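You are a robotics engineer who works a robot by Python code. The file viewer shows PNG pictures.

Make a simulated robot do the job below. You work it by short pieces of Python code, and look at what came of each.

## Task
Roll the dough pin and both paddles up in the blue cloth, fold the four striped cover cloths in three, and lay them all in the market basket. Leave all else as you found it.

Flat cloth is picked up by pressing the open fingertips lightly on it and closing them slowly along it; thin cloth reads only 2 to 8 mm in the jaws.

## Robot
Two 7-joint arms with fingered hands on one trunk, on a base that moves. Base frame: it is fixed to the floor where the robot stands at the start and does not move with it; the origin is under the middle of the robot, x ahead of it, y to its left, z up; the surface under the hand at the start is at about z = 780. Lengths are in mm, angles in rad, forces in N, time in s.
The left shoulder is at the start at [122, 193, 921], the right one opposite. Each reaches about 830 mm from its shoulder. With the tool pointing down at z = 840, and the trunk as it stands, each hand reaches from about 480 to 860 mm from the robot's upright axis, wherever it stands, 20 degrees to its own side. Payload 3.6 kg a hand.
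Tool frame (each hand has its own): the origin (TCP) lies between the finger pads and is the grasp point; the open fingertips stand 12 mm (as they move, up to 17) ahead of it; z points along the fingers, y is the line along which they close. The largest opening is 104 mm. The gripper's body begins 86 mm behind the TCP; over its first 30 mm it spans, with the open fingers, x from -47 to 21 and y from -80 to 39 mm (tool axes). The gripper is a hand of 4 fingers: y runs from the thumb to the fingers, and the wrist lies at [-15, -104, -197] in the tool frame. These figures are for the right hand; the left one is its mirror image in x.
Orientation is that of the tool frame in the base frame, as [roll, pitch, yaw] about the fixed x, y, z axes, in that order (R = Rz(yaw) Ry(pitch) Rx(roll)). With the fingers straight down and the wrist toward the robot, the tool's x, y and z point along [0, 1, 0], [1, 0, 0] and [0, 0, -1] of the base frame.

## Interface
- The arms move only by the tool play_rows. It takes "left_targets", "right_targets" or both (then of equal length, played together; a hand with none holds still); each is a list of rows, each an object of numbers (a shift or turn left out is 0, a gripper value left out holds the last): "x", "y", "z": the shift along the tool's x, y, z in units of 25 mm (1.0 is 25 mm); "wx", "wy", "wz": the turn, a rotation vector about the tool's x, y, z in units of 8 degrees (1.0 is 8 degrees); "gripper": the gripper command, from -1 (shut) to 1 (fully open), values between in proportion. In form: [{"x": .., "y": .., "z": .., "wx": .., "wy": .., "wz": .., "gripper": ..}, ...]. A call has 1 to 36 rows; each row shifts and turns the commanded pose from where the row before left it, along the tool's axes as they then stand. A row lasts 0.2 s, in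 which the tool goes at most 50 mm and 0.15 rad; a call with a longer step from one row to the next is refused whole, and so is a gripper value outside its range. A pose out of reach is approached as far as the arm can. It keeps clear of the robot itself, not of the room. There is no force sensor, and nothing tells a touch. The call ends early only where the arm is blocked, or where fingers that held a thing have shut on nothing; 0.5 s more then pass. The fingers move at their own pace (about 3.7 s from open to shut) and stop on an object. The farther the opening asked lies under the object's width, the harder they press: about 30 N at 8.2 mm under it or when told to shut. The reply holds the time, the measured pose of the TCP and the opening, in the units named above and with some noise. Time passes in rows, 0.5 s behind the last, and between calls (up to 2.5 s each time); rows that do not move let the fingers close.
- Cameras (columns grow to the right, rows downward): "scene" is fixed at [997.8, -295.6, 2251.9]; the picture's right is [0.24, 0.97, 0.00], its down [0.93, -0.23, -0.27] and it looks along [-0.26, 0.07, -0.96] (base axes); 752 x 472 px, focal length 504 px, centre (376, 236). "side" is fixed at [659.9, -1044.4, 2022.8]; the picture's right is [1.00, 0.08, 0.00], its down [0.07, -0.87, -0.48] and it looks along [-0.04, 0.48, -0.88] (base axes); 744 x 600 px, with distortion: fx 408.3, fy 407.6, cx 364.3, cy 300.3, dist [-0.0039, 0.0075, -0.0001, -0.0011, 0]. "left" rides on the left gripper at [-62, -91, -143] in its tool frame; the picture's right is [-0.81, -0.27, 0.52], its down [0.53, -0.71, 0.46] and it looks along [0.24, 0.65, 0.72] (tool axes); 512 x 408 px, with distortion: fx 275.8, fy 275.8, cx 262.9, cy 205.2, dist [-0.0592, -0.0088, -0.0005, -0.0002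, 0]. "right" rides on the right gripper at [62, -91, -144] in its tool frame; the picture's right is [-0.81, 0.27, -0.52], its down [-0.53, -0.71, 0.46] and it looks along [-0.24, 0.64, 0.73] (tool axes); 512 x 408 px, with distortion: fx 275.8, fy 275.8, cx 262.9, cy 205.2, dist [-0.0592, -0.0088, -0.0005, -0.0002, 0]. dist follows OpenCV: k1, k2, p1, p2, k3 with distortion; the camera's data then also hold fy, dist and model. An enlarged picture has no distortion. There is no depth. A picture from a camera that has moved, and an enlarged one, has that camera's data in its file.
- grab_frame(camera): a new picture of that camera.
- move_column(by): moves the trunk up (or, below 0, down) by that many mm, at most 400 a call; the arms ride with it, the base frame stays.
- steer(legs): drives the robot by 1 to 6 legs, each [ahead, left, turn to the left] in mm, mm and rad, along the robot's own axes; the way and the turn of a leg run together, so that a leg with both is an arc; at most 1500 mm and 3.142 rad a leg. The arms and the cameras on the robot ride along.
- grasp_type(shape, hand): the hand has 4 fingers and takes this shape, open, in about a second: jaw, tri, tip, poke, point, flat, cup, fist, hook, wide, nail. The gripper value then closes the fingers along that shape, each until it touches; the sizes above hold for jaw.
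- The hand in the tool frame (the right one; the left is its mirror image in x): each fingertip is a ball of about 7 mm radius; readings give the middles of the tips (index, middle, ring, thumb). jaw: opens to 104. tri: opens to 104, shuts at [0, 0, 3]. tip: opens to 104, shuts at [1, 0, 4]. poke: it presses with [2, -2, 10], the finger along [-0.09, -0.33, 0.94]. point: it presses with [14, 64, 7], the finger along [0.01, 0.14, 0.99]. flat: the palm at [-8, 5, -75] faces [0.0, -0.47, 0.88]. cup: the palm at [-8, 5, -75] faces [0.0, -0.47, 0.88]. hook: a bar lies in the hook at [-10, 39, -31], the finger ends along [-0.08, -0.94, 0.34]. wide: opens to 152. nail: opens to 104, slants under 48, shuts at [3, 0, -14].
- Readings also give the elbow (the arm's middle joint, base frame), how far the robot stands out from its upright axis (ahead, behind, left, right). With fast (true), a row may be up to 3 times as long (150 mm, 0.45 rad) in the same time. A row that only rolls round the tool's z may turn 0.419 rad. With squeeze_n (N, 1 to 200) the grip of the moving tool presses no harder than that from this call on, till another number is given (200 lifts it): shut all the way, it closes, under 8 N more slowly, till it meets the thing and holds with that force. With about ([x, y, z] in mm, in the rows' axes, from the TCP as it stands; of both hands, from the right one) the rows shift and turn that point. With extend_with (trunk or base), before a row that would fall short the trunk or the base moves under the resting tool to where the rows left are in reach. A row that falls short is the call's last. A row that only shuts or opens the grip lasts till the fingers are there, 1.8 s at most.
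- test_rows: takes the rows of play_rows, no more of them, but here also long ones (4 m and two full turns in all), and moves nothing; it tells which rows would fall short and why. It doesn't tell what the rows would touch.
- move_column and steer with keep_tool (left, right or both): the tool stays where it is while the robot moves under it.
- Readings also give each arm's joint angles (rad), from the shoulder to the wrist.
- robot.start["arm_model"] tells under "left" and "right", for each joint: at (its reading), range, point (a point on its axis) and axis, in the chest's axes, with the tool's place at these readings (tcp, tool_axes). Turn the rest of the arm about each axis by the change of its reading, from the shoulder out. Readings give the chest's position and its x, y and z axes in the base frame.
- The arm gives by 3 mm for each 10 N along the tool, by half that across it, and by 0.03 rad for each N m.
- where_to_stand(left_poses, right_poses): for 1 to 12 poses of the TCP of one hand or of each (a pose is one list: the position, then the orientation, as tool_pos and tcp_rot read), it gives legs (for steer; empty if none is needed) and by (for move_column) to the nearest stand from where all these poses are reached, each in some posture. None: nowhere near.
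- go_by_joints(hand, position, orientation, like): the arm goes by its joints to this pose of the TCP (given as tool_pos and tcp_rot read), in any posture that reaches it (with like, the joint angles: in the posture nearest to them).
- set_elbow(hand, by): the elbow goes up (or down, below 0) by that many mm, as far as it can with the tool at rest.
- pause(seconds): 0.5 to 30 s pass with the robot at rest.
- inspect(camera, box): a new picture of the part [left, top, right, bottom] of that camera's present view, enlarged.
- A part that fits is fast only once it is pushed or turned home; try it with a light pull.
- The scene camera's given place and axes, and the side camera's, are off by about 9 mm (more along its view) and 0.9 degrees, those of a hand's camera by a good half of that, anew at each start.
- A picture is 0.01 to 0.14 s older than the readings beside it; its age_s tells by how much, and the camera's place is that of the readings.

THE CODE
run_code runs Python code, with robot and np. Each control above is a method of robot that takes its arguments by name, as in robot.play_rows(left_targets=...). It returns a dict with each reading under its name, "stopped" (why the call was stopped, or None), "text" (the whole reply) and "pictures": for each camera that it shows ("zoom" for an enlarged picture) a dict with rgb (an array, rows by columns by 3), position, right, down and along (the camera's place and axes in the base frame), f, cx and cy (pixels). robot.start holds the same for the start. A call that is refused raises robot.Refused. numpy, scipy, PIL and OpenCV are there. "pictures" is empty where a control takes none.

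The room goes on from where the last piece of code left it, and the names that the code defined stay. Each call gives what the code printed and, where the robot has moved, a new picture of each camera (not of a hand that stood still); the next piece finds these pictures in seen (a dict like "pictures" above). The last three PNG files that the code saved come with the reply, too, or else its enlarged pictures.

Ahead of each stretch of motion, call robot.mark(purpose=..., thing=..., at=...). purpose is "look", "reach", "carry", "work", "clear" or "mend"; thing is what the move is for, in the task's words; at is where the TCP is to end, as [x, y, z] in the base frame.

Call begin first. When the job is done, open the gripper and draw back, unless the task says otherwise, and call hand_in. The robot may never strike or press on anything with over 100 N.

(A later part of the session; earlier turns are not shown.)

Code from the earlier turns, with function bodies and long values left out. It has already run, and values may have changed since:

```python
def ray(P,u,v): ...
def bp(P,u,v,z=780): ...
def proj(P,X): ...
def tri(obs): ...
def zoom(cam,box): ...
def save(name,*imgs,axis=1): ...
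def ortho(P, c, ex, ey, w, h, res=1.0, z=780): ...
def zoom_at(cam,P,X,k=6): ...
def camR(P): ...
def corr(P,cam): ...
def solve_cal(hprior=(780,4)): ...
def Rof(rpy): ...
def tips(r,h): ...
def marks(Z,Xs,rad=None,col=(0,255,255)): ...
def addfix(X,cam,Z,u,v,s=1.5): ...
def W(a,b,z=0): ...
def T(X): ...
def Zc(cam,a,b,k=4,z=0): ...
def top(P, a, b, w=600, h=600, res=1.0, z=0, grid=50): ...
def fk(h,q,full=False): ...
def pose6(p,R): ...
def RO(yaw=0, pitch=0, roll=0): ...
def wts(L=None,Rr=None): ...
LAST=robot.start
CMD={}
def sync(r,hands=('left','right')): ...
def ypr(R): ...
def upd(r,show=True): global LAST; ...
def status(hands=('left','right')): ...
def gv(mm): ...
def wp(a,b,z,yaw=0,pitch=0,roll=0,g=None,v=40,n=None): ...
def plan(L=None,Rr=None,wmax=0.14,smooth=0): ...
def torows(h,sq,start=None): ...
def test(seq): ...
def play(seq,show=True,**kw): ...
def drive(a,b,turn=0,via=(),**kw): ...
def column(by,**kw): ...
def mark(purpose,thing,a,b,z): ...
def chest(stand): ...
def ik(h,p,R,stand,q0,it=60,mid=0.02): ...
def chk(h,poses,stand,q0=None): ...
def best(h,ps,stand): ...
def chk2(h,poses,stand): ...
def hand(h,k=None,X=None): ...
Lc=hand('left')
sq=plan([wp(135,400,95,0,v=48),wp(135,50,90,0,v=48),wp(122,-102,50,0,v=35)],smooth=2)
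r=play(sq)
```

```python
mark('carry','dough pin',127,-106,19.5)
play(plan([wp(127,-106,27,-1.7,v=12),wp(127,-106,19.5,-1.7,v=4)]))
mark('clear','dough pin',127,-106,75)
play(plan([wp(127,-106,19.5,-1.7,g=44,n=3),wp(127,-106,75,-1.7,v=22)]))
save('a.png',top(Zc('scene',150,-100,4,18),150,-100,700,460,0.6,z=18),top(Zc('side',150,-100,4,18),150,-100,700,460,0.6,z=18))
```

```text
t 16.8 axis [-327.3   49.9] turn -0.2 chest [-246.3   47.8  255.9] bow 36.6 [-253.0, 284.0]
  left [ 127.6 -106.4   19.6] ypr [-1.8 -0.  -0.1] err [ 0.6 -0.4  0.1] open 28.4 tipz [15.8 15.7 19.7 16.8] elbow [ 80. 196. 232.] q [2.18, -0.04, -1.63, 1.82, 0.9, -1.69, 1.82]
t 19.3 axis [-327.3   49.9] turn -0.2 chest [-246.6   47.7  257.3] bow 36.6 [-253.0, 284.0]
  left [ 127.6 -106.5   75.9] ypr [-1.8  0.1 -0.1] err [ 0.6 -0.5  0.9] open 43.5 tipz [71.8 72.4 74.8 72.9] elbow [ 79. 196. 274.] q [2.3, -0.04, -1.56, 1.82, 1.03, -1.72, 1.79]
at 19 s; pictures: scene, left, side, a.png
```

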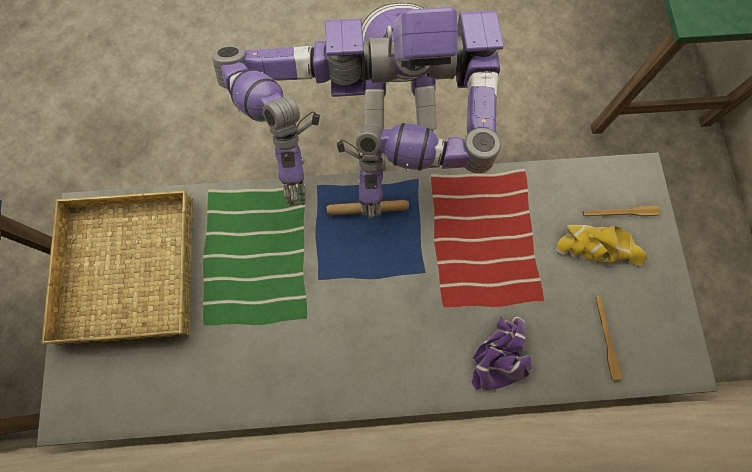

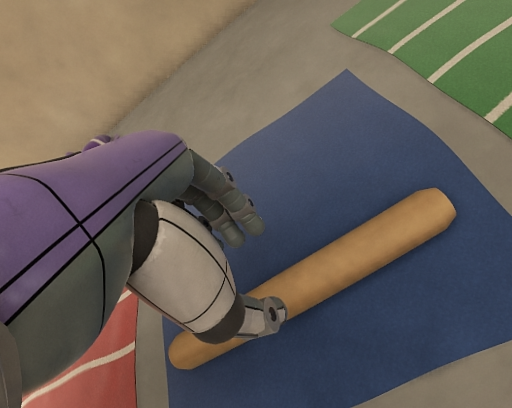

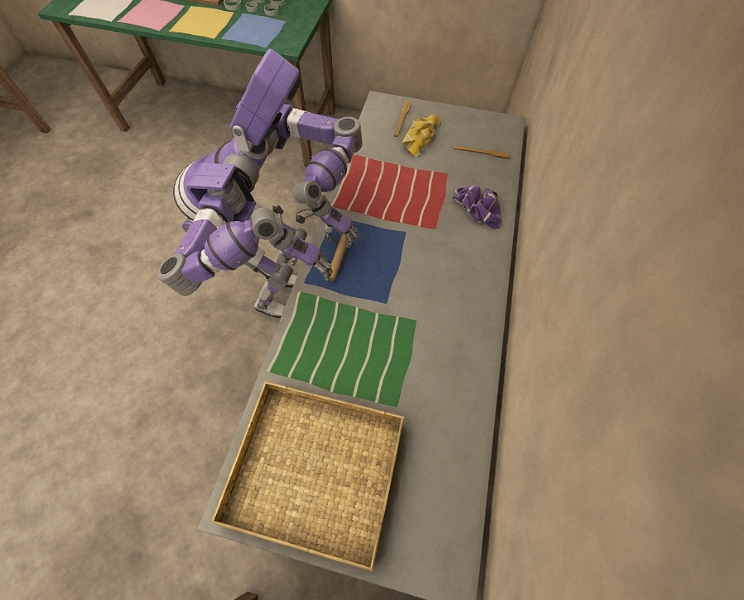

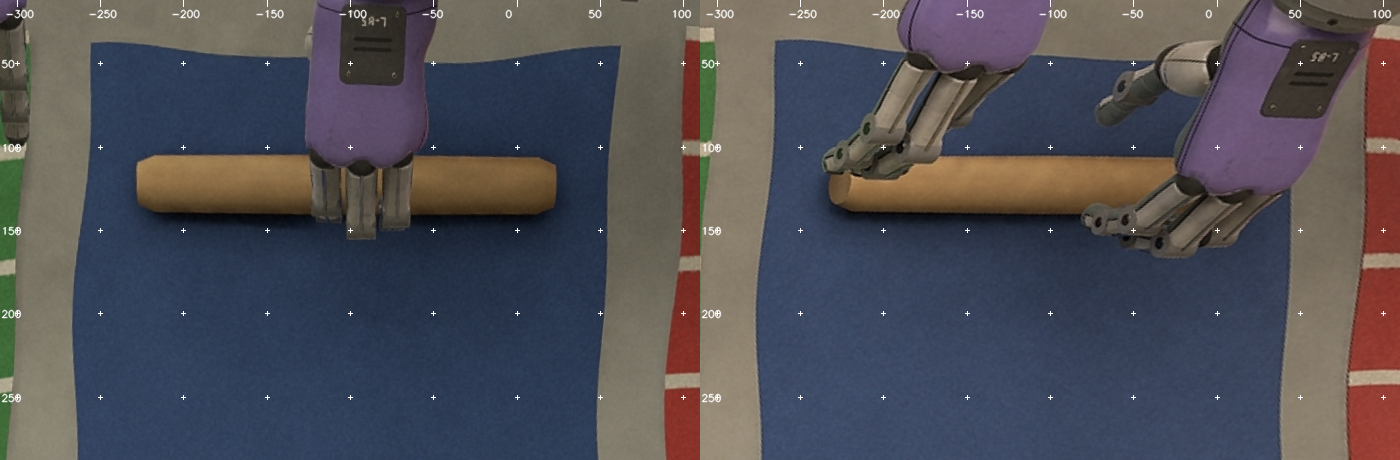

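```python
mark('reach','paddle',191.5,680,12)
sq=plan([wp(150,100,100,0,g=32,v=48),wp(170,500,105,-1,v=48),wp(188,670,85,-1.7,v=45),wp(191.5,680,45,-1.7,v=25)],smooth=2)
print(test(sq)['text'])
r=play(sq); print(r['left_fingertips'])
Lc=hand('left')
save('a.png',top(Lc,190,680,700,300,0.4,z=10),top(Zc('side',190,680,6,10),190,680,700,300,0.4,z=10),axis=0)
```

```text
every row is in reach
left fingertips at the last pose, as now bent (base frame): [[733.0, 559.0, 822.0], [736.0, 576.0, 822.0], [739.0, 593.0, 825.0], [676.0, 577.0, 823.0]]
t 23.7 axis [-327.3   49.9] turn -0.2 chest [-246.8   47.7  257.7] bow 36.5 [-253.0, 284.0]
  left [192.3 680.3  44.6] ypr [-1.5 -0.2  0. ] err [ 0.8  0.3 -0.4] open 32.2 tipz [40.2 40.9 44.1 41.6] elbow [-157.  545.  242.] q [2.11, 1.43, -1.46, 0.97, 1.88, -1.01, -0.58]
[[-6.7, 23.1, 4.3], [10.8, 22.9, 3.6], [27.7, 24.1, 0.4], [0.1, -24.2, 3.1]]
at 24 s; pictures: scene, left, side, a.png
```

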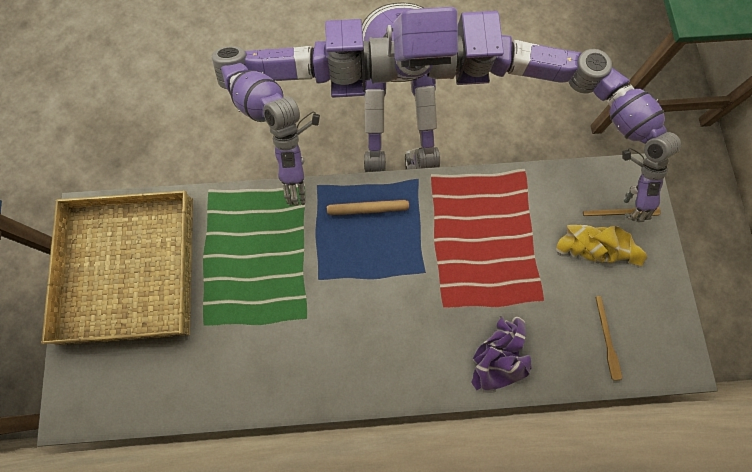

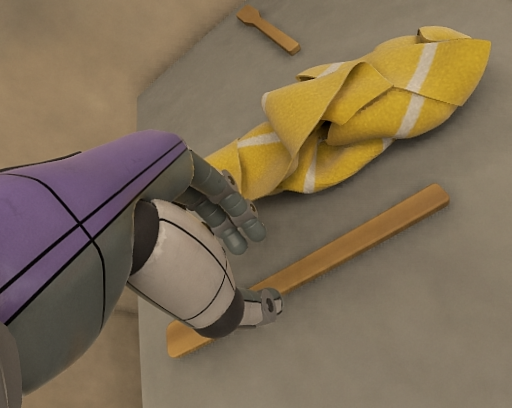

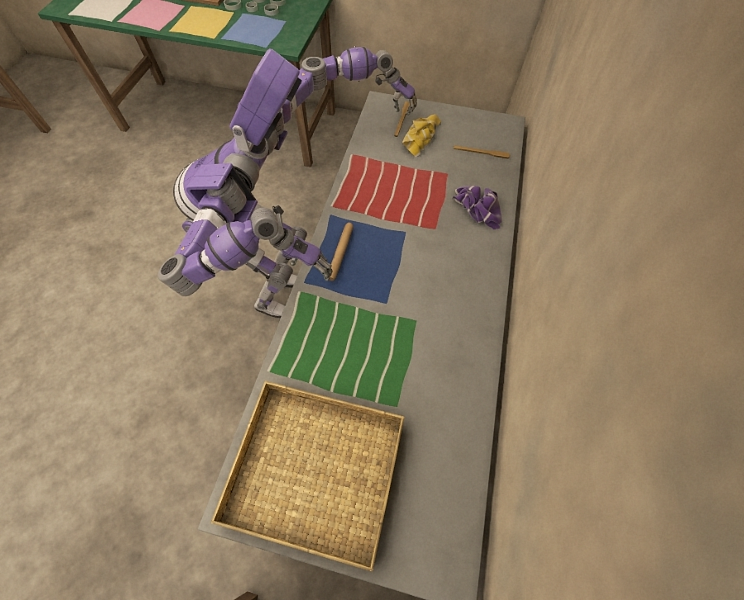

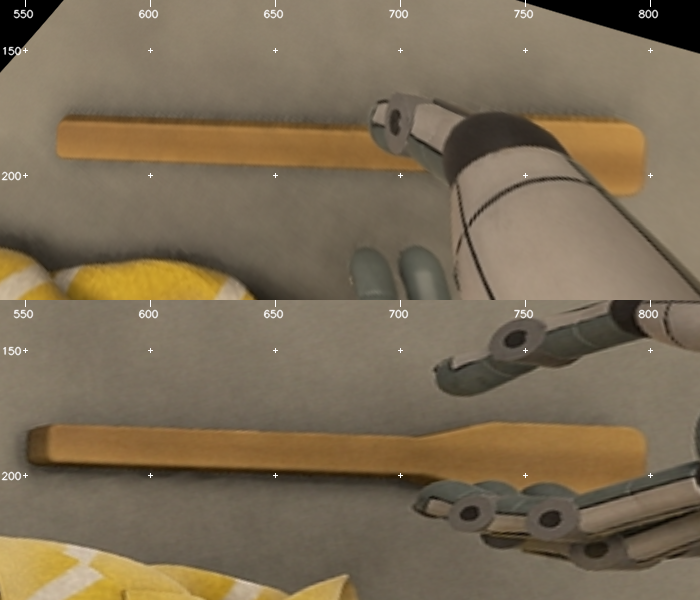

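```python
r=play(plan([wp(190,680,20,-1.7,v=14),wp(190,680,13,-1.7,v=4)])); f0=np.array(r['left_fingertips']); print(f0.tolist())
for z in (11.5,10,8.5,7):
    r=play(plan([wp(190,680,z,-1.7,v=4)])); f=np.array(r['left_fingertips']); print(z,f.tolist())
    if r['left_tool_pos'][2]-CMD['left'][0][2]>0.8 or np.abs(f-f0).max()>0.8: break
```

```text
t 24.7 axis [-327.3   49.9] turn -0.2 chest [-246.8   47.8  257.7] bow 36.5 [-253.0, 284.0]
  left [191.  680.5  12.7] ypr [-1.4 -0.1  0.1] err [ 1.   0.5 -0.3] open 32.2 tipz [ 8.3  9.1 12.3  9.6] elbow [-157.  544.  235.] q [2.02, 1.43, -1.47, 0.97, 1.95, -0.93, -0.62]
[[-6.7, 23.1, 4.3], [10.8, 22.9, 3.6], [27.7, 24.1, 0.4], [0.1, -24.2, 3.1]]
t 25.2 axis [-327.3   49.9] turn -0.2 chest [-246.8   47.8  257.7] bow 36.5 [-253.0, 284.0]
  left [190.9 680.5  11.7] ypr [-1.4 -0.2  0.1] err [0.9 0.5 0.2] open 32.2 tipz [ 7.3  8.  11.3  8.7] elbow [-157.  544.  235.] q [2.02, 1.43, -1.47, 0.97, 1.96, -0.92, -0.62]
11.5 [[-6.7, 23.1, 4.3], [10.8, 22.9, 3.6], [27.7, 24.1, 0.4], [0.1, -24.2, 3.1]]
t 25.6 axis [-327.3   49.9] turn -0.2 chest [-246.8   47.7  257.7] bow 36.5 [-253.0, 284.0]
  left [191.1 680.4  10.8] ypr [-1.4 -0.1  0.1] err [1.1 0.4 0.8] open 32.2 tipz [ 6.4  7.2 10.4  7.7] elbow [-157.  544.  234.] q [2.01, 1.43, -1.47, 0.97, 1.96, -0.92, -0.62]
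10 [[-6.7, 23.1, 4.3], [10.8, 22.9, 3.6], [27.7, 24.1, 0.4], [0.1, -24.2, 3.1]]
t 26.3 axis [-327.3   49.9] turn -0.2 chest [-247.    47.5  257.7] bow 36.5 [-253.0, 284.0]
  left [191.2 680.5  10.7] ypr [-1.4 -0.   0.1] err [1.2 0.5 2.2] open 32.8 tipz [ 6.4  7.1 10.3  7.6] elbow [-157.  544.  234.] q [2.01, 1.43, -1.47, 0.97, 1.96, -0.92, -0.62]
8.5 [[-6.7, 23.1, 4.3], [10.8, 22.9, 3.6], [27.7, 24.1, 0.4], [0.1, -24.2, 3.1]]
at 26 s; pictures: scene, left, side
```

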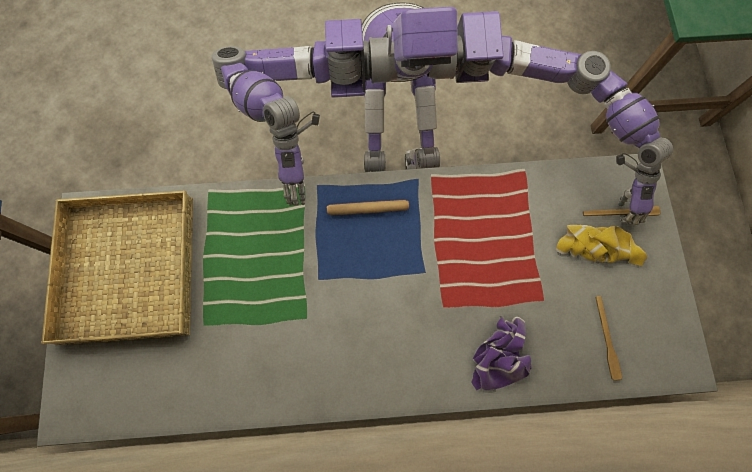

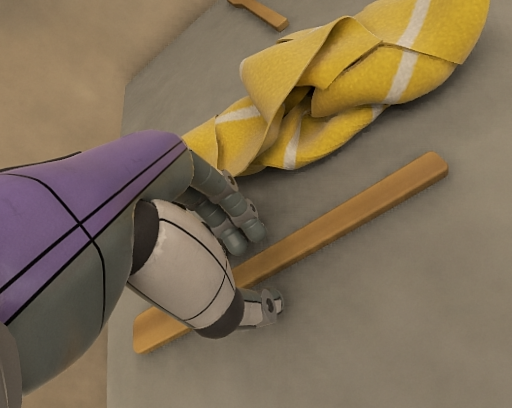

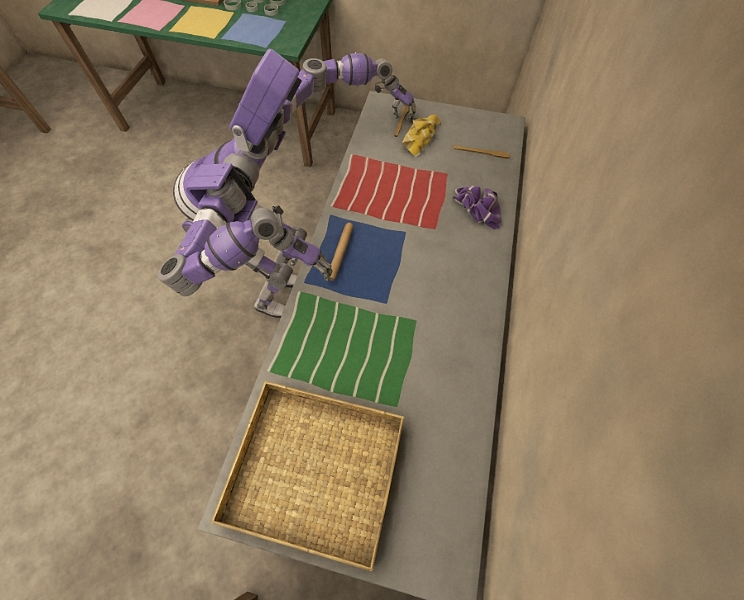

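```python
r=play(plan([wp(190,680,10,-1.7,1.5,n=1),wp(190,680,10,-1.7,1.5,g=0,n=1)]),squeeze_n=12); print(r['left_fingertips'])
mark('carry','paddle',160,-100,14)
r=play(plan([wp(190,680,30,-1.7,1.5,v=8),wp(170,660,80,-1.7,1.5,v=25)])); print(r['left_fingertips'])
```

```text
t 28.0 axis [-327.3   49.9] turn -0.2 chest [-247.1   47.6  257.7] bow 36.5 [-253.0, 284.0]
  left [190.  680.9  11.2] ypr [-1.4  1.4  0.1] err [-0.   0.9  1.2] open 20.9 tipz [ 7.2  8.8 11.3  7.2] elbow [-163.  546.  235.] q [2.0, 1.45, -1.47, 0.99, 1.98, -0.89, -0.63]
[[-5.8, 14.5, 4.3], [10.4, 15.7, 2.8], [27.2, 13.7, 0.3], [-0.6, -20.0, 3.5]]
t 29.7 axis [-327.3   49.9] turn -0.2 chest [-246.7   47.8  257.7] bow 36.5 [-253.0, 284.0]
  left [170.9 660.5  79.8] ypr [-1.4  1.4  0.1] err [ 0.9  0.5 -0.2] open 20.3 tipz [76.1 77.4 81.  75.8] elbow [-198.  552.  248.] q [2.1, 1.56, -1.36, 1.21, 1.8, -1.04, -0.44]
[[-6.1, 16.0, 4.1], [10.4, 15.7, 2.8], [27.0, 13.4, -0.8], [-0.6, -20.0, 3.5]]
at 30 s; pictures: scene, left, side
```

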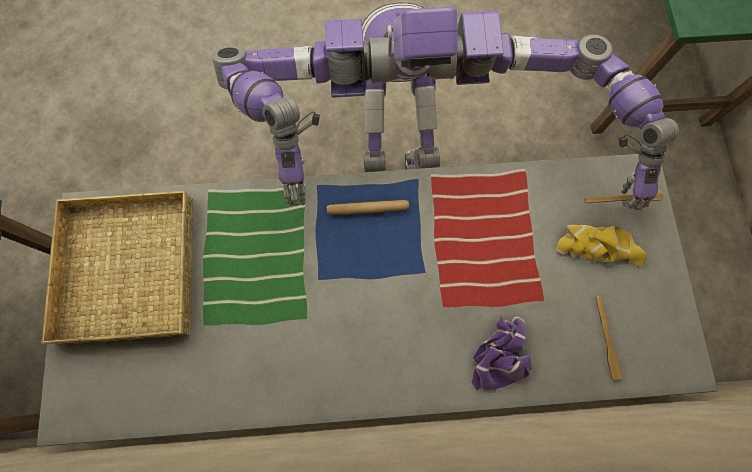

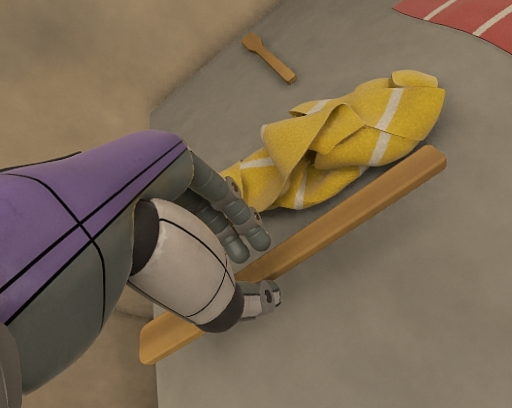

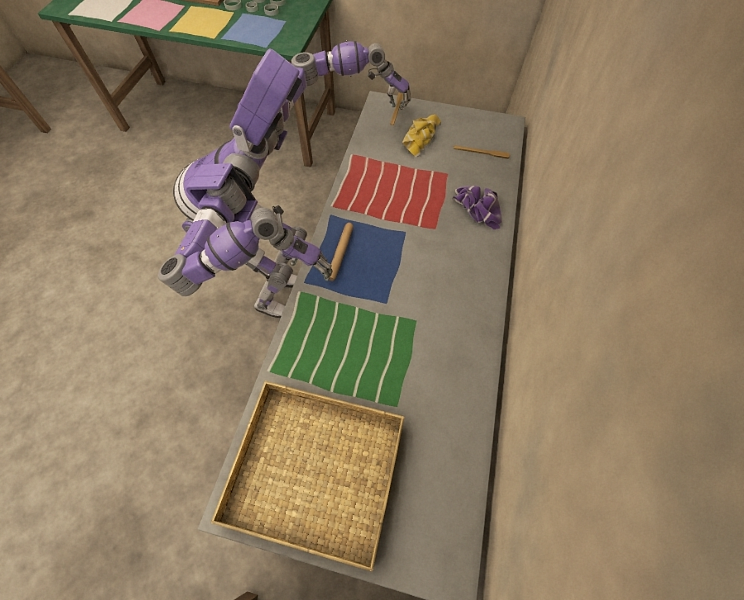

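```python
Zl=corr(zoom('left',[170,200,340,335]),'left')
Zs=Zc('side',170,660,6,76); Zn=Zc('scene',170,660,6,76)
save('a.png',marks(Zl,tips(LAST,'left'),7),Zs)
save('b.png',top(Zn,170,660,700,300,0.4,z=76),top(Zs,170,660,700,300,0.4,z=76),axis=0)
```

```text
at 30 s; pictures: a.png, b.png
```

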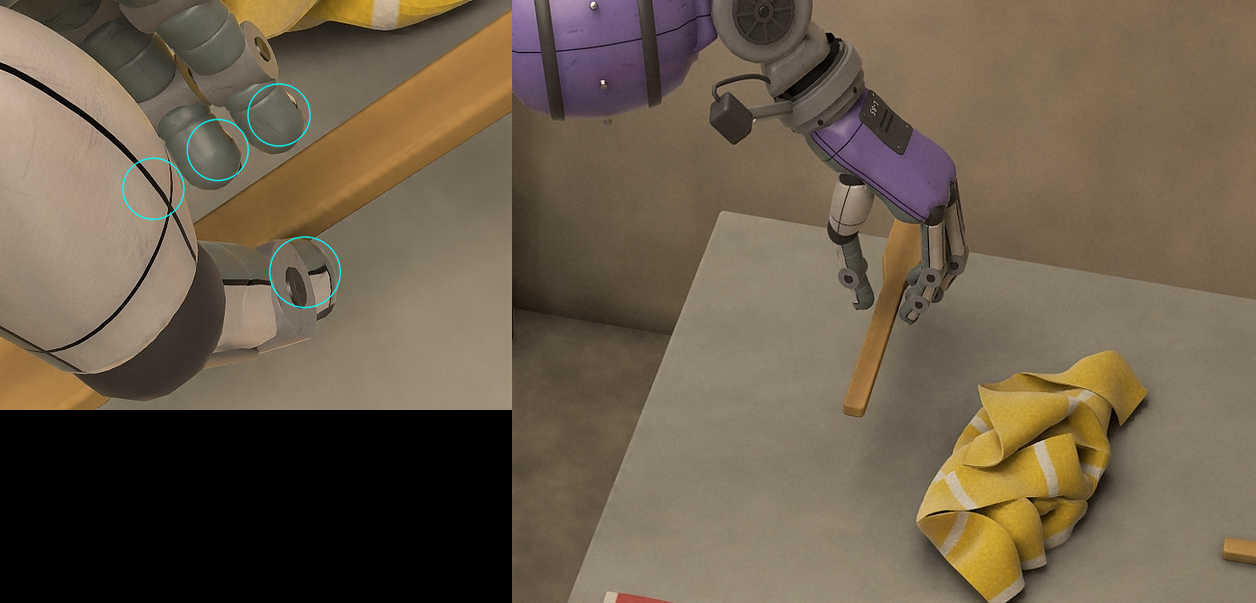

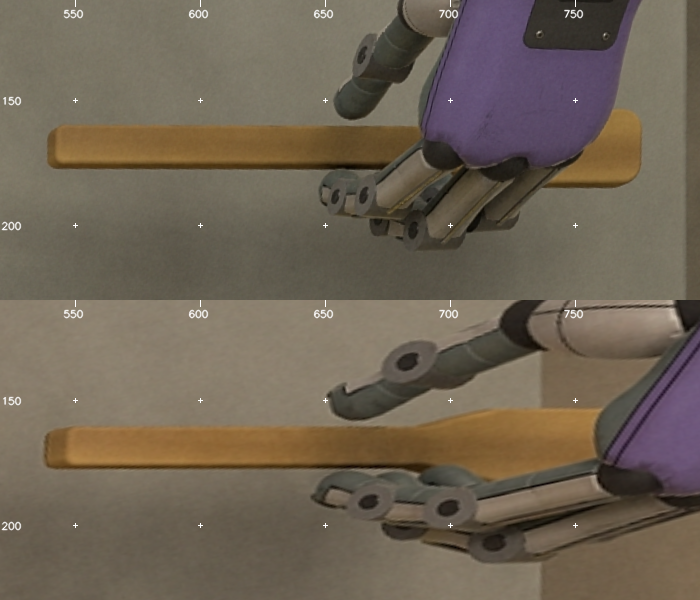

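```python
mark('carry','paddle',174,-100,13)
sq=plan([wp(170,400,90,-1.5,1.5,v=48),wp(174,50,85,-1.5,1.5,v=48),wp(175,-100,45,-1.5,1.5,v=35),wp(174,-100,20,-1.5,1.5,v=12),wp(174,-100,12.8,-1.5,1.5,v=4)],smooth=1)
print(test(sq)['text'])
r=play(sq)
save('a.png',top(Zc('scene',150,-100,4,12),150,-100,700,460,0.6,z=12),top(Zc('side',150,-100,4,12),150,-100,700,460,0.6,z=12))
```

```text
every row is in reach
left fingertips at the last pose, as now bent (base frame): [[573.0, -204.0, 790.0], [576.0, -188.0, 791.0], [577.0, -171.0, 794.0], [539.0, -192.0, 790.0]]
STOPPED: stopped in row 9 (left hand): the held thing left the tool; the commanded pose is now the measured one
clock: 31.8
left_tool_pos: [621.8, 195.5, 869.9]
left_tcp_rot: [3.117, -0.002, 1.381]
left_opening: 0.0
left_shape: jaw
left_fingertips: [[-6.4, 4.7, 3.1], [11.5, 4.3, 3.5], [27.5, 5.3, -0.1], [0.3, -7.1, 2.6]]
left_joint angles: [2.122, 1.307, -1.332, 2.279, 1.103, -1.318, 0.99]
left_elbow: [374.0, 478.0, 1024.0]
right_tool_pos: [443.9, -368.3, 951.0]
right_tcp_rot: [3.142, 0.0, 1.4]
right_opening: 103.8
right_shape: jaw
right_fingertips: [[5.0, 57.8, 3.0], [-11.3, 58.9, 3.6], [-28.2, 59.3, 0.6], [-0.6, -59.3, 2.9]]
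right_joint angles: [2.508, 1.649, -1.368, 2.313, 1.492, -1.447, 0.672]
right_elbow: [100.0, -481.0, 1033.0]
left joints allow a turn about the tool's z of: [3.665, -2.094]
trunk travel left (down, up): [-254.0, 283.0]
robot x, y, heading: [88.7, 35.6, -0.171]
stands out: [540.0, 290.0, 550.0, 570.0]
chest position: [167.7, 20.5, 1038.1]
chest axes: [[0.7916, -0.1368, -0.5955], [0.1701, 0.9854, -0.0003], [0.5869, -0.1011, 0.8033]]
stopped in row 9 (left hand): the held thing left the tool; the commanded pose is now the measured one
t 31.8 axis [-327.3   49.9] turn -0.2 chest [-246.9   48.1  257.1] bow 36.6 [-254.0, 283.0]
  left [171.8 296.2  88.9] ypr [-1.3  1.4  0.1] err [ -2.2 396.2  76.1] open 0.0 tipz [85.9 85.5 89.2 86.1] elbow [-120.  534.  243.] q [2.12, 1.31, -1.33, 2.28, 1.1, -1.32, 0.99]
at 32 s; pictures: scene, left, side, a.png
```

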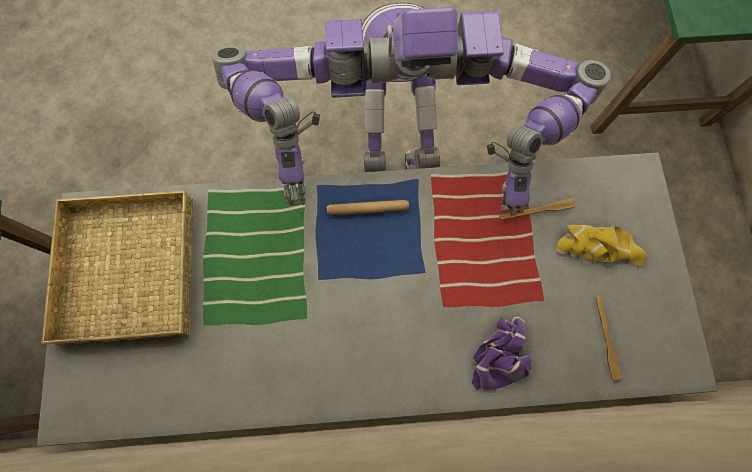

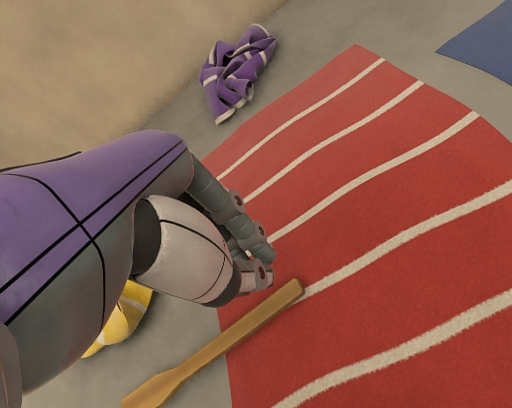

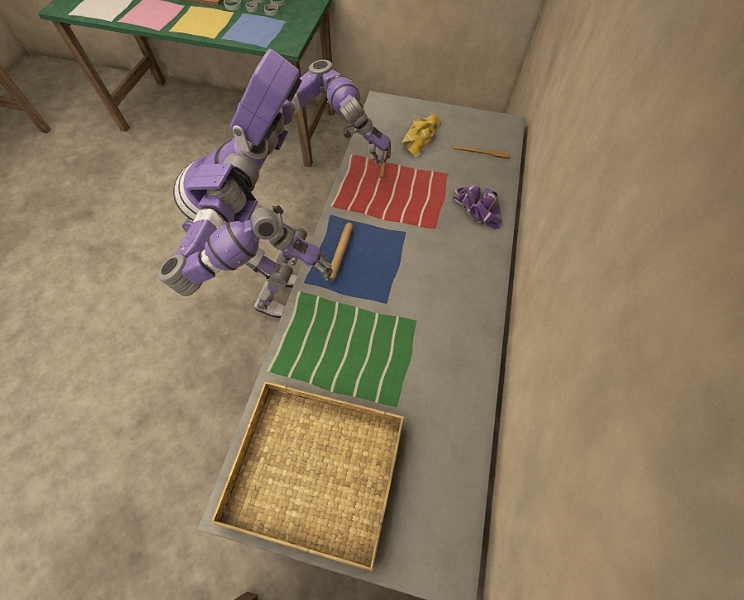

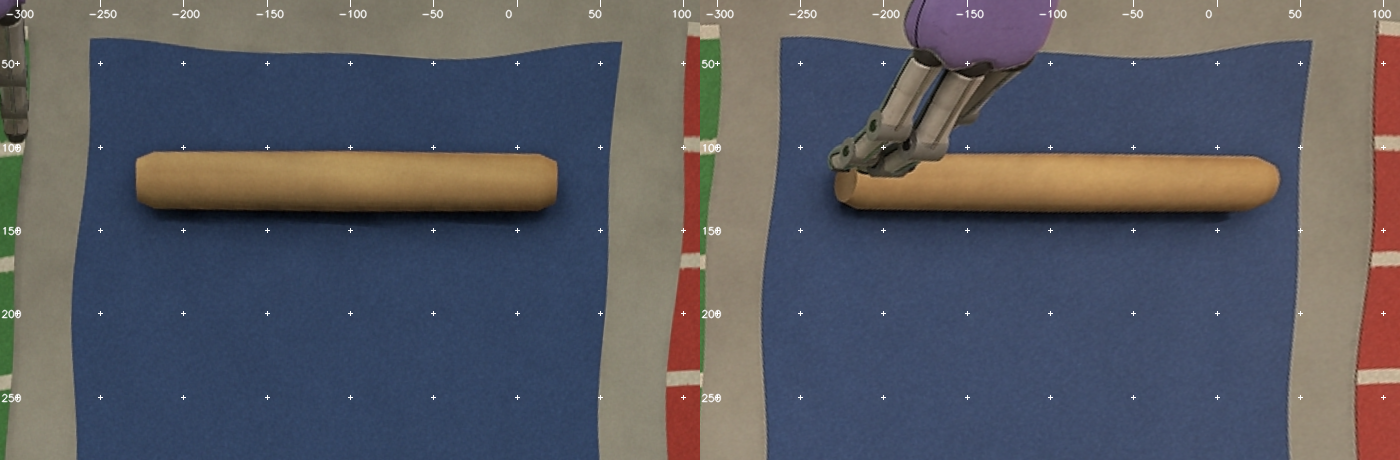

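```python
sync(LAST)
def play(seq,show=True,**kw):
    n=len(next(iter(seq.values())))
    for i in range(0,n,36):
        r=robot.play_rows(**{h+'_targets':torows(h,s[i:i+36]) for h,s in seq.items()},**kw)
        for h,s in seq.items(): CMD[h]=(s[i:i+36][-1][0],s[i:i+36][-1][1])
        upd(r,False)
        if r.get('stopped') or 'short' in r['text']:
            print(r['text'].split('chest axes')[-1]); sync(r,tuple(seq)); break
    if show: status(tuple(seq))
    return r
Lc=hand('left')
save('a.png',top(Lc,150,430,760,300,0.4,z=10),top(Zc('scene',150,430,5,10),150,430,760,300,0.4,z=10),top(Zc('side',150,430,6,10),150,430,760,300,0.4,z=10),axis=0)
save('b.png',corr(zoom_at('left',Lc,W(165,320,5),4),'left'),Zc('scene',560,555,5,5))
```

```text
at 32 s; pictures: a.png, b.png
```

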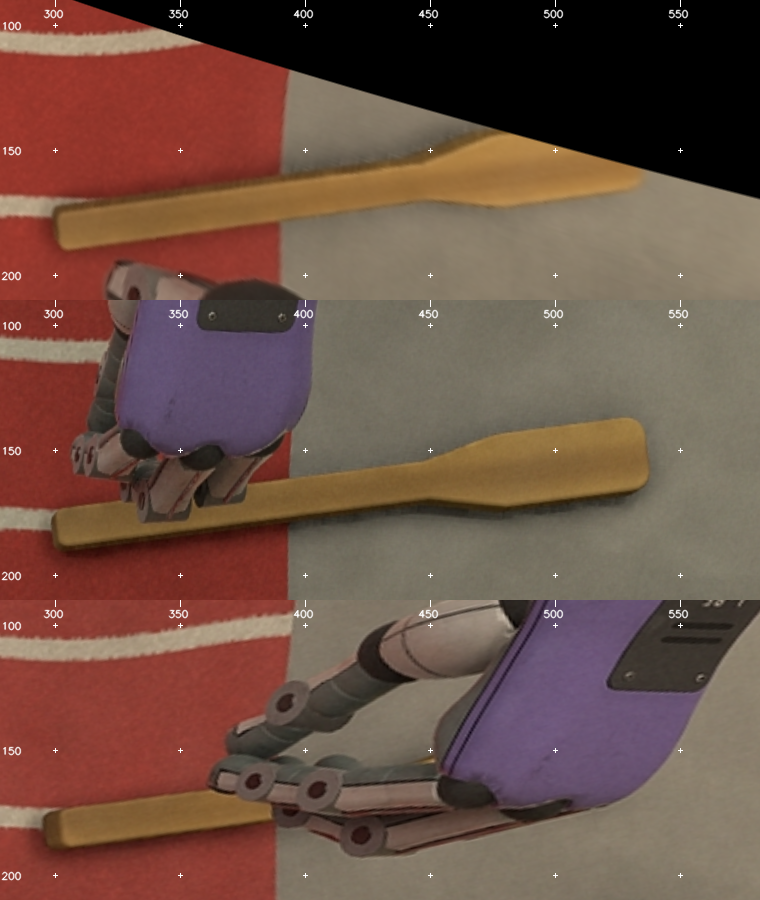

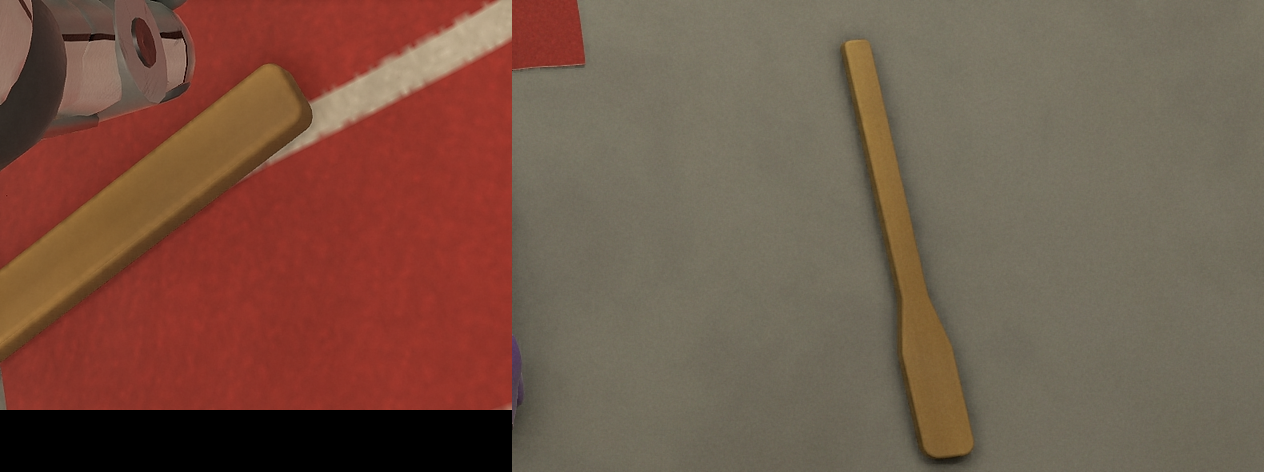

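```python
mark('mend','paddle',164,433,0)
r=robot.grasp_type(shape='nail',hand='left'); upd(r); print(r['left_fingertips'])
r=play(plan([wp(166,420,60,7.4,g=38,v=35),wp(164,435,32,7.4,v=14,n=4)],smooth=1)); print(r['left_fingertips'])
Lc=hand('left')
Zl=corr(zoom('left',[150,190,350,350]),'left')
save('a.png',marks(Zl,tips(LAST,'left'),7),Zc('side',164,433,6,30))
```

```text
t 32.7 axis [-327.3   49.9] turn -0.2 chest [-246.6   47.7  257.1] bow 36.6 [-254.0, 283.0]
  left [172.2 295.8  88.5] ypr [-1.4  1.4 -0. ] err [ 0.5 -0.3 -0.4] open 94.5 tipz [ 85.7 132.5 141.7  85. ] elbow [-120.  534.  243.] q [2.12, 1.31, -1.33, 2.28, 1.1, -1.32, 0.99]
  right [  90.4 -289.7  169.7] ypr [-0.2 -0.   0. ] err [ 0.3 -0.4 -0.3] open 103.8 tipz [166.7 166.1 169.1 166.8] elbow [-230. -458.  252.] q [2.51, 1.65, -1.37, 2.31, 1.49, -1.45, 0.67]
[[-0.7, 54.1, 4.1], [9.0, -5.9, -44.2], [25.0, -7.8, -53.4], [0.4, -55.0, 2.1]]
t 34.8 axis [-327.3   49.9] turn -0.2 chest [-246.6   47.7  257.1] bow 36.6 [-254.0, 283.0]
  left [164.6 434.9  31.6] ypr [ 7.3  0.2 -0. ] err [ 0.6 -0.1 -0.4] open 39.1 tipz [46.1 78.8 85.7 46. ] elbow [-206.  552.  245.] q [1.94, 1.59, -1.37, 2.1, 1.1, -1.02, 0.78]
[[-1.8, 26.3, -14.4], [9.3, -3.6, -47.2], [25.4, -7.3, -54.1], [-1.1, -27.8, -14.5]]
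at 35 s; pictures: scene, left, side, a.png
```

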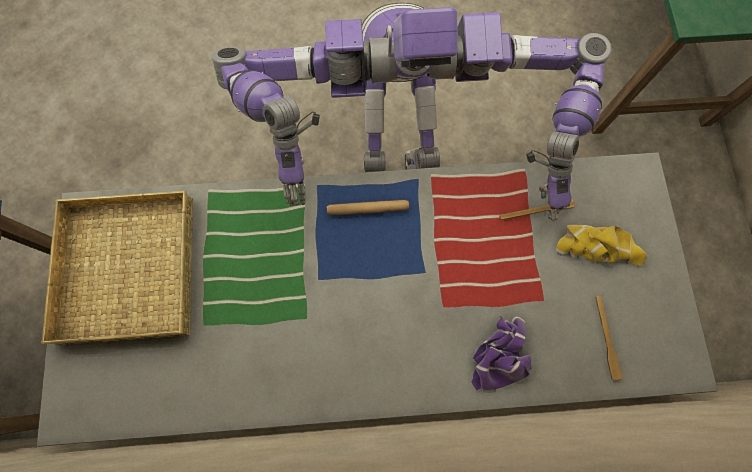

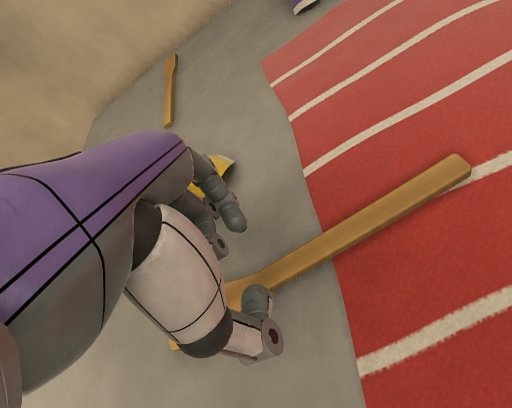

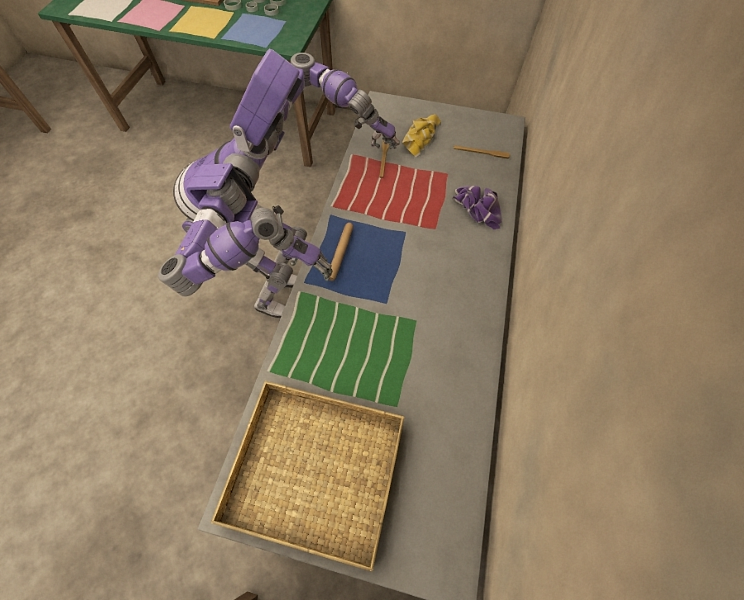

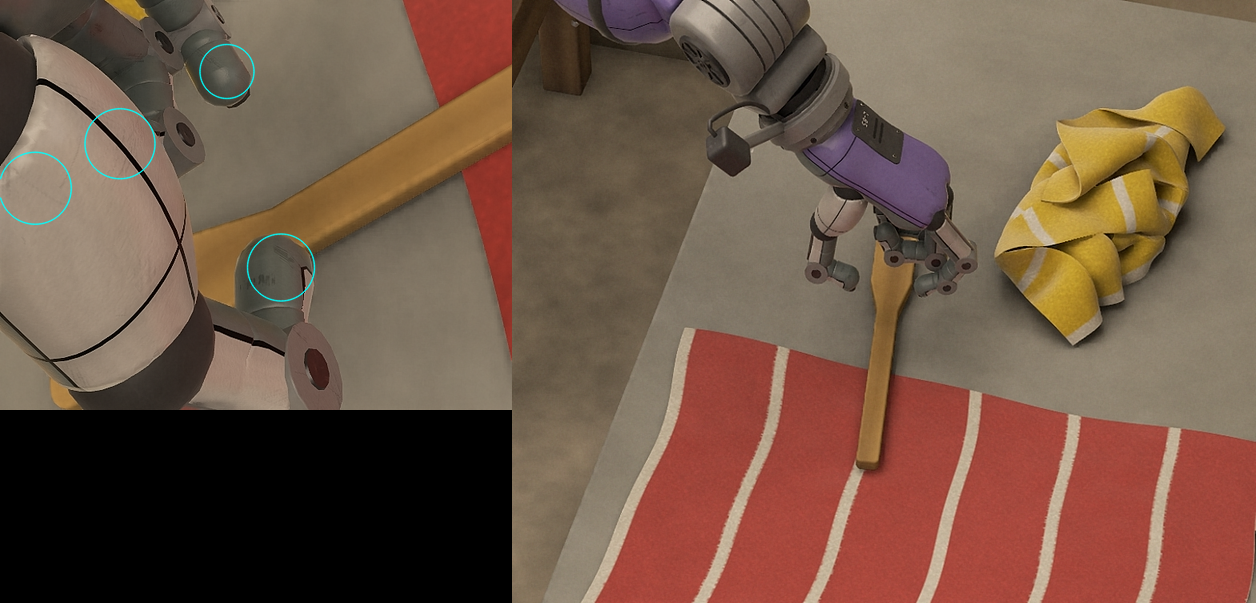

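```python
def touch(h,mk,z0,z1,step=1.5,thr=0.9):
    for z in np.arange(z0,z1-1e-6,-step):
        w=[mk(z)]
        r=play(plan(w,None) if h=='left' else plan(None,w),show=False)
        e=r[h+'_tool_pos'][2]-CMD[h][0][2]; print('z',z,'err %.1f'%e)
        if e>thr: break
    return z
play(plan([wp(164,435,6,7.4,v=13),wp(164,435,-3,7.4,v=5)]))
z=touch('left',lambda z:wp(164,435,z,7.4),-5,-11)
status(('left',))
r=play(plan([wp(164,435,z,7.4,g=0,n=1)]),squeeze_n=6); print(r['left_fingertips'])
r=play(plan([wp(164,435,z+24,7.4,v=8)])); print(r['left_fingertips'])
Zl=corr(zoom('left',[150,190,350,350]),'left')
save('a.png',marks(Zl,tips(LAST,'left'),7),Zc('side',164,433,6,30))
```

```text
t 36.0 axis [-327.3   49.9] turn -0.2 chest [-246.6   47.7  257.1] bow 36.6 [-254.0, 283.0]
  left [164.6 435.4  -3.4] ypr [ 7.3  0.2 -0. ] err [ 0.6  0.4 -0.4] open 39.4 tipz [11.1 43.8 50.7 11. ] elbow [-203.  552.  241.] q [1.87, 1.58, -1.41, 2.09, 1.01, -0.93, 0.84]
z -5.0 err 0.4
z -6.5 err -0.1
z -8.0 err 0.4
z -9.5 err 1.0
t 38.0 axis [-327.3   49.9] turn -0.2 chest [-246.7   47.7  257.1] bow 36.6 [-254.0, 283.0]
  left [164.8 434.9  -8.5] ypr [7.3 0.3 0. ] err [ 0.8 -0.1  1. ] open 39.4 tipz [ 6.  38.7 45.6  5.8] elbow [-202.  552.  240.] q [1.86, 1.58, -1.42, 2.09, 0.99, -0.92, 0.85]
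t 39.5 axis [-327.3   49.9] turn -0.2 chest [-246.8   47.7  257.1] bow 36.6 [-254.0, 283.0]
  left [164.8 434.9  -8.6] ypr [7.3 0.3 0. ] err [ 0.8 -0.1  0.9] open 22.6 tipz [ 5.1 41.9 50.6  6.5] elbow [-202.  552.  240.] q [1.86, 1.58, -1.42, 2.09, 0.99, -0.91, 0.85]
[[-2.8, 17.4, -13.6], [8.6, -4.7, -50.5], [24.9, -7.0, -59.2], [-3.3, -20.6, -15.2]]
t 40.5 axis [-327.3   49.9] turn -0.2 chest [-246.6   47.7  257.1] bow 36.6 [-254.0, 283.0]
  left [164.3 434.5  14.7] ypr [ 7.3  0.2 -0. ] err [ 0.3 -0.5  0.2] open 20.6 tipz [28.2 73.4 79.7 29.7] elbow [-205.  553.  243.] q [1.89, 1.59, -1.37, 2.1, 1.06, -0.97, 0.81]
[[-3.2, 18.3, -13.4], [9.2, -2.9, -58.7], [24.7, -5.0, -65.0], [-3.0, -19.3, -15.1]]
at 41 s; pictures: scene, left, side, a.png
```

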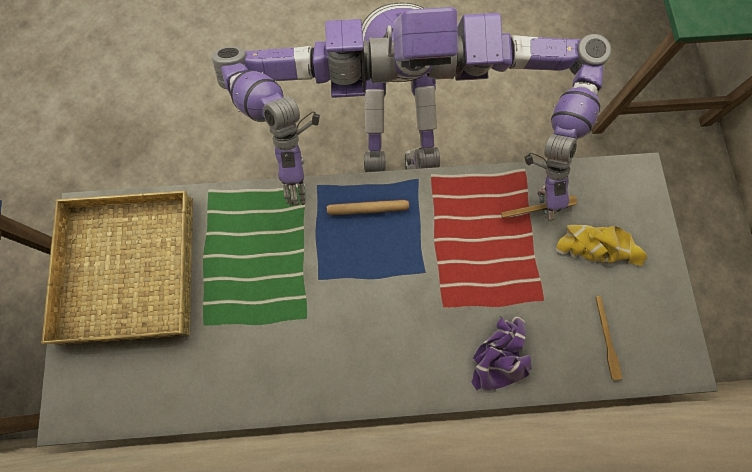

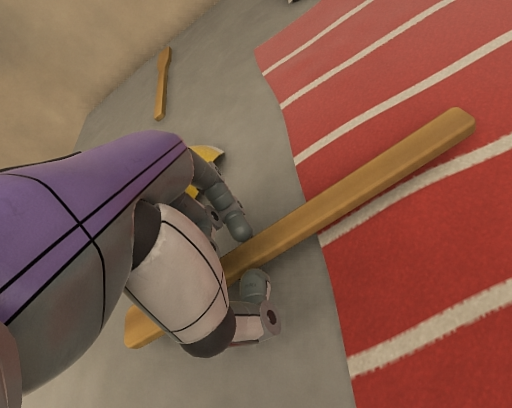

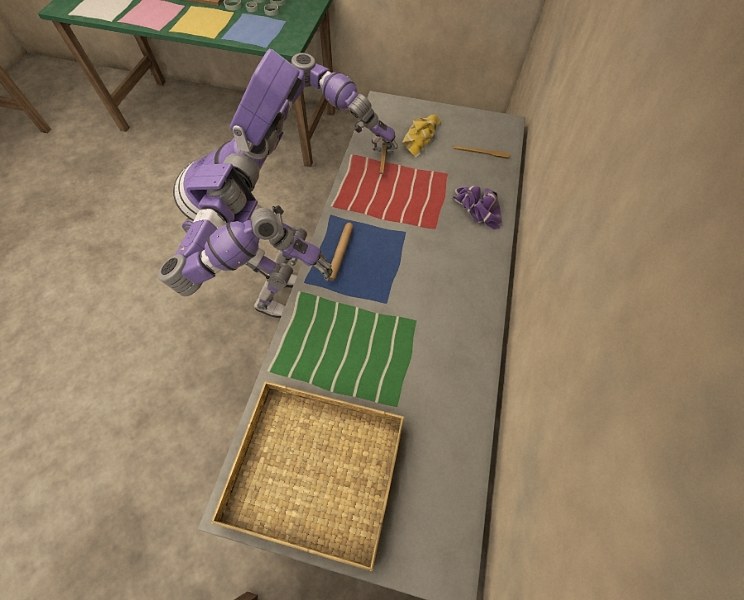

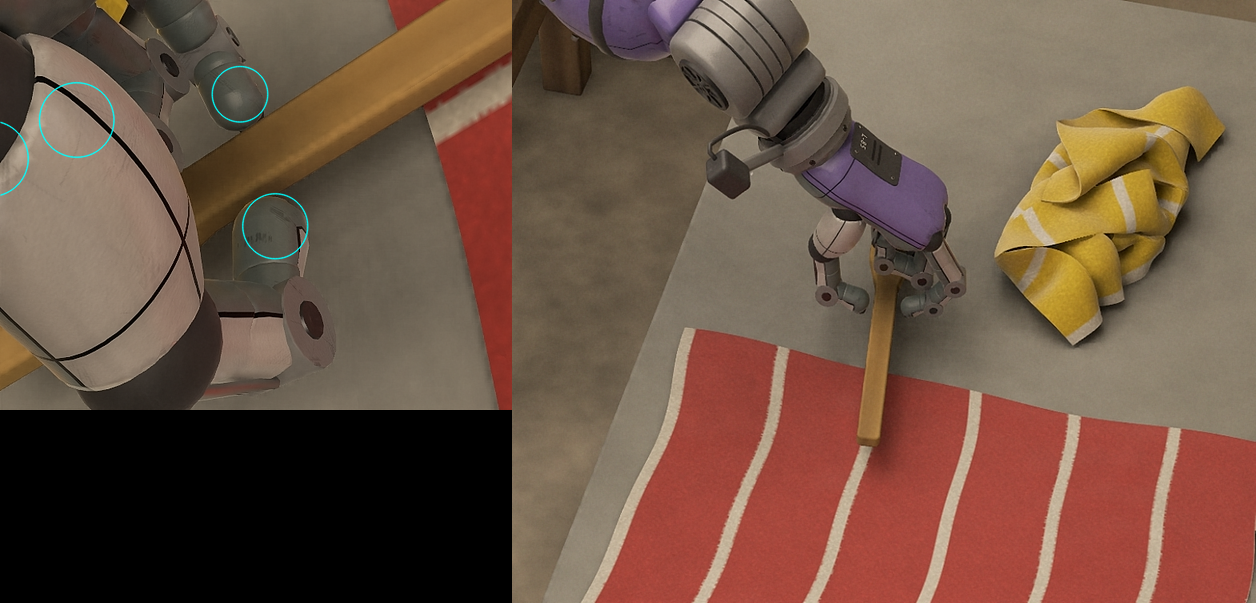

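```python
mark('carry','paddle',198,-87,-6)
sq=plan([wp(170,415,17,6,v=12),wp(203,200,17,0,v=28),wp(203,-60,15,0,v=28),wp(199,-87,4,0,v=12)],smooth=2)
print(test(sq)['text'])
r=play(sq)
save('a.png',top(Zc('scene',170,-100,4,20),170,-100,700,400,0.6,z=20),top(Zc('side',170,-100,4,20),170,-100,700,400,0.6,z=20))
```

```text
every row is in reach
left fingertips at the last pose, as now bent (base frame): [[602.0, -193.0, 798.0], [584.0, -178.0, 843.0], [584.0, -162.0, 850.0], [566.0, -187.0, 800.0]]
t 45.6 axis [-327.3   49.9] turn -0.2 chest [-246.5   47.8  256.7] bow 36.6 [-254.0, 283.0]
  left [199.7 -87.    4.1] ypr [-0.   0.2 -0.2] err [ 0.7 -0.   0.1] open 21.8 tipz [18.1 62.8 70.5 19.1] elbow [ 78. 217. 188.] q [2.02, 0.02, -1.52, 1.64, 0.74, -1.64, 1.57]
at 46 s; pictures: scene, left, side, a.png
```

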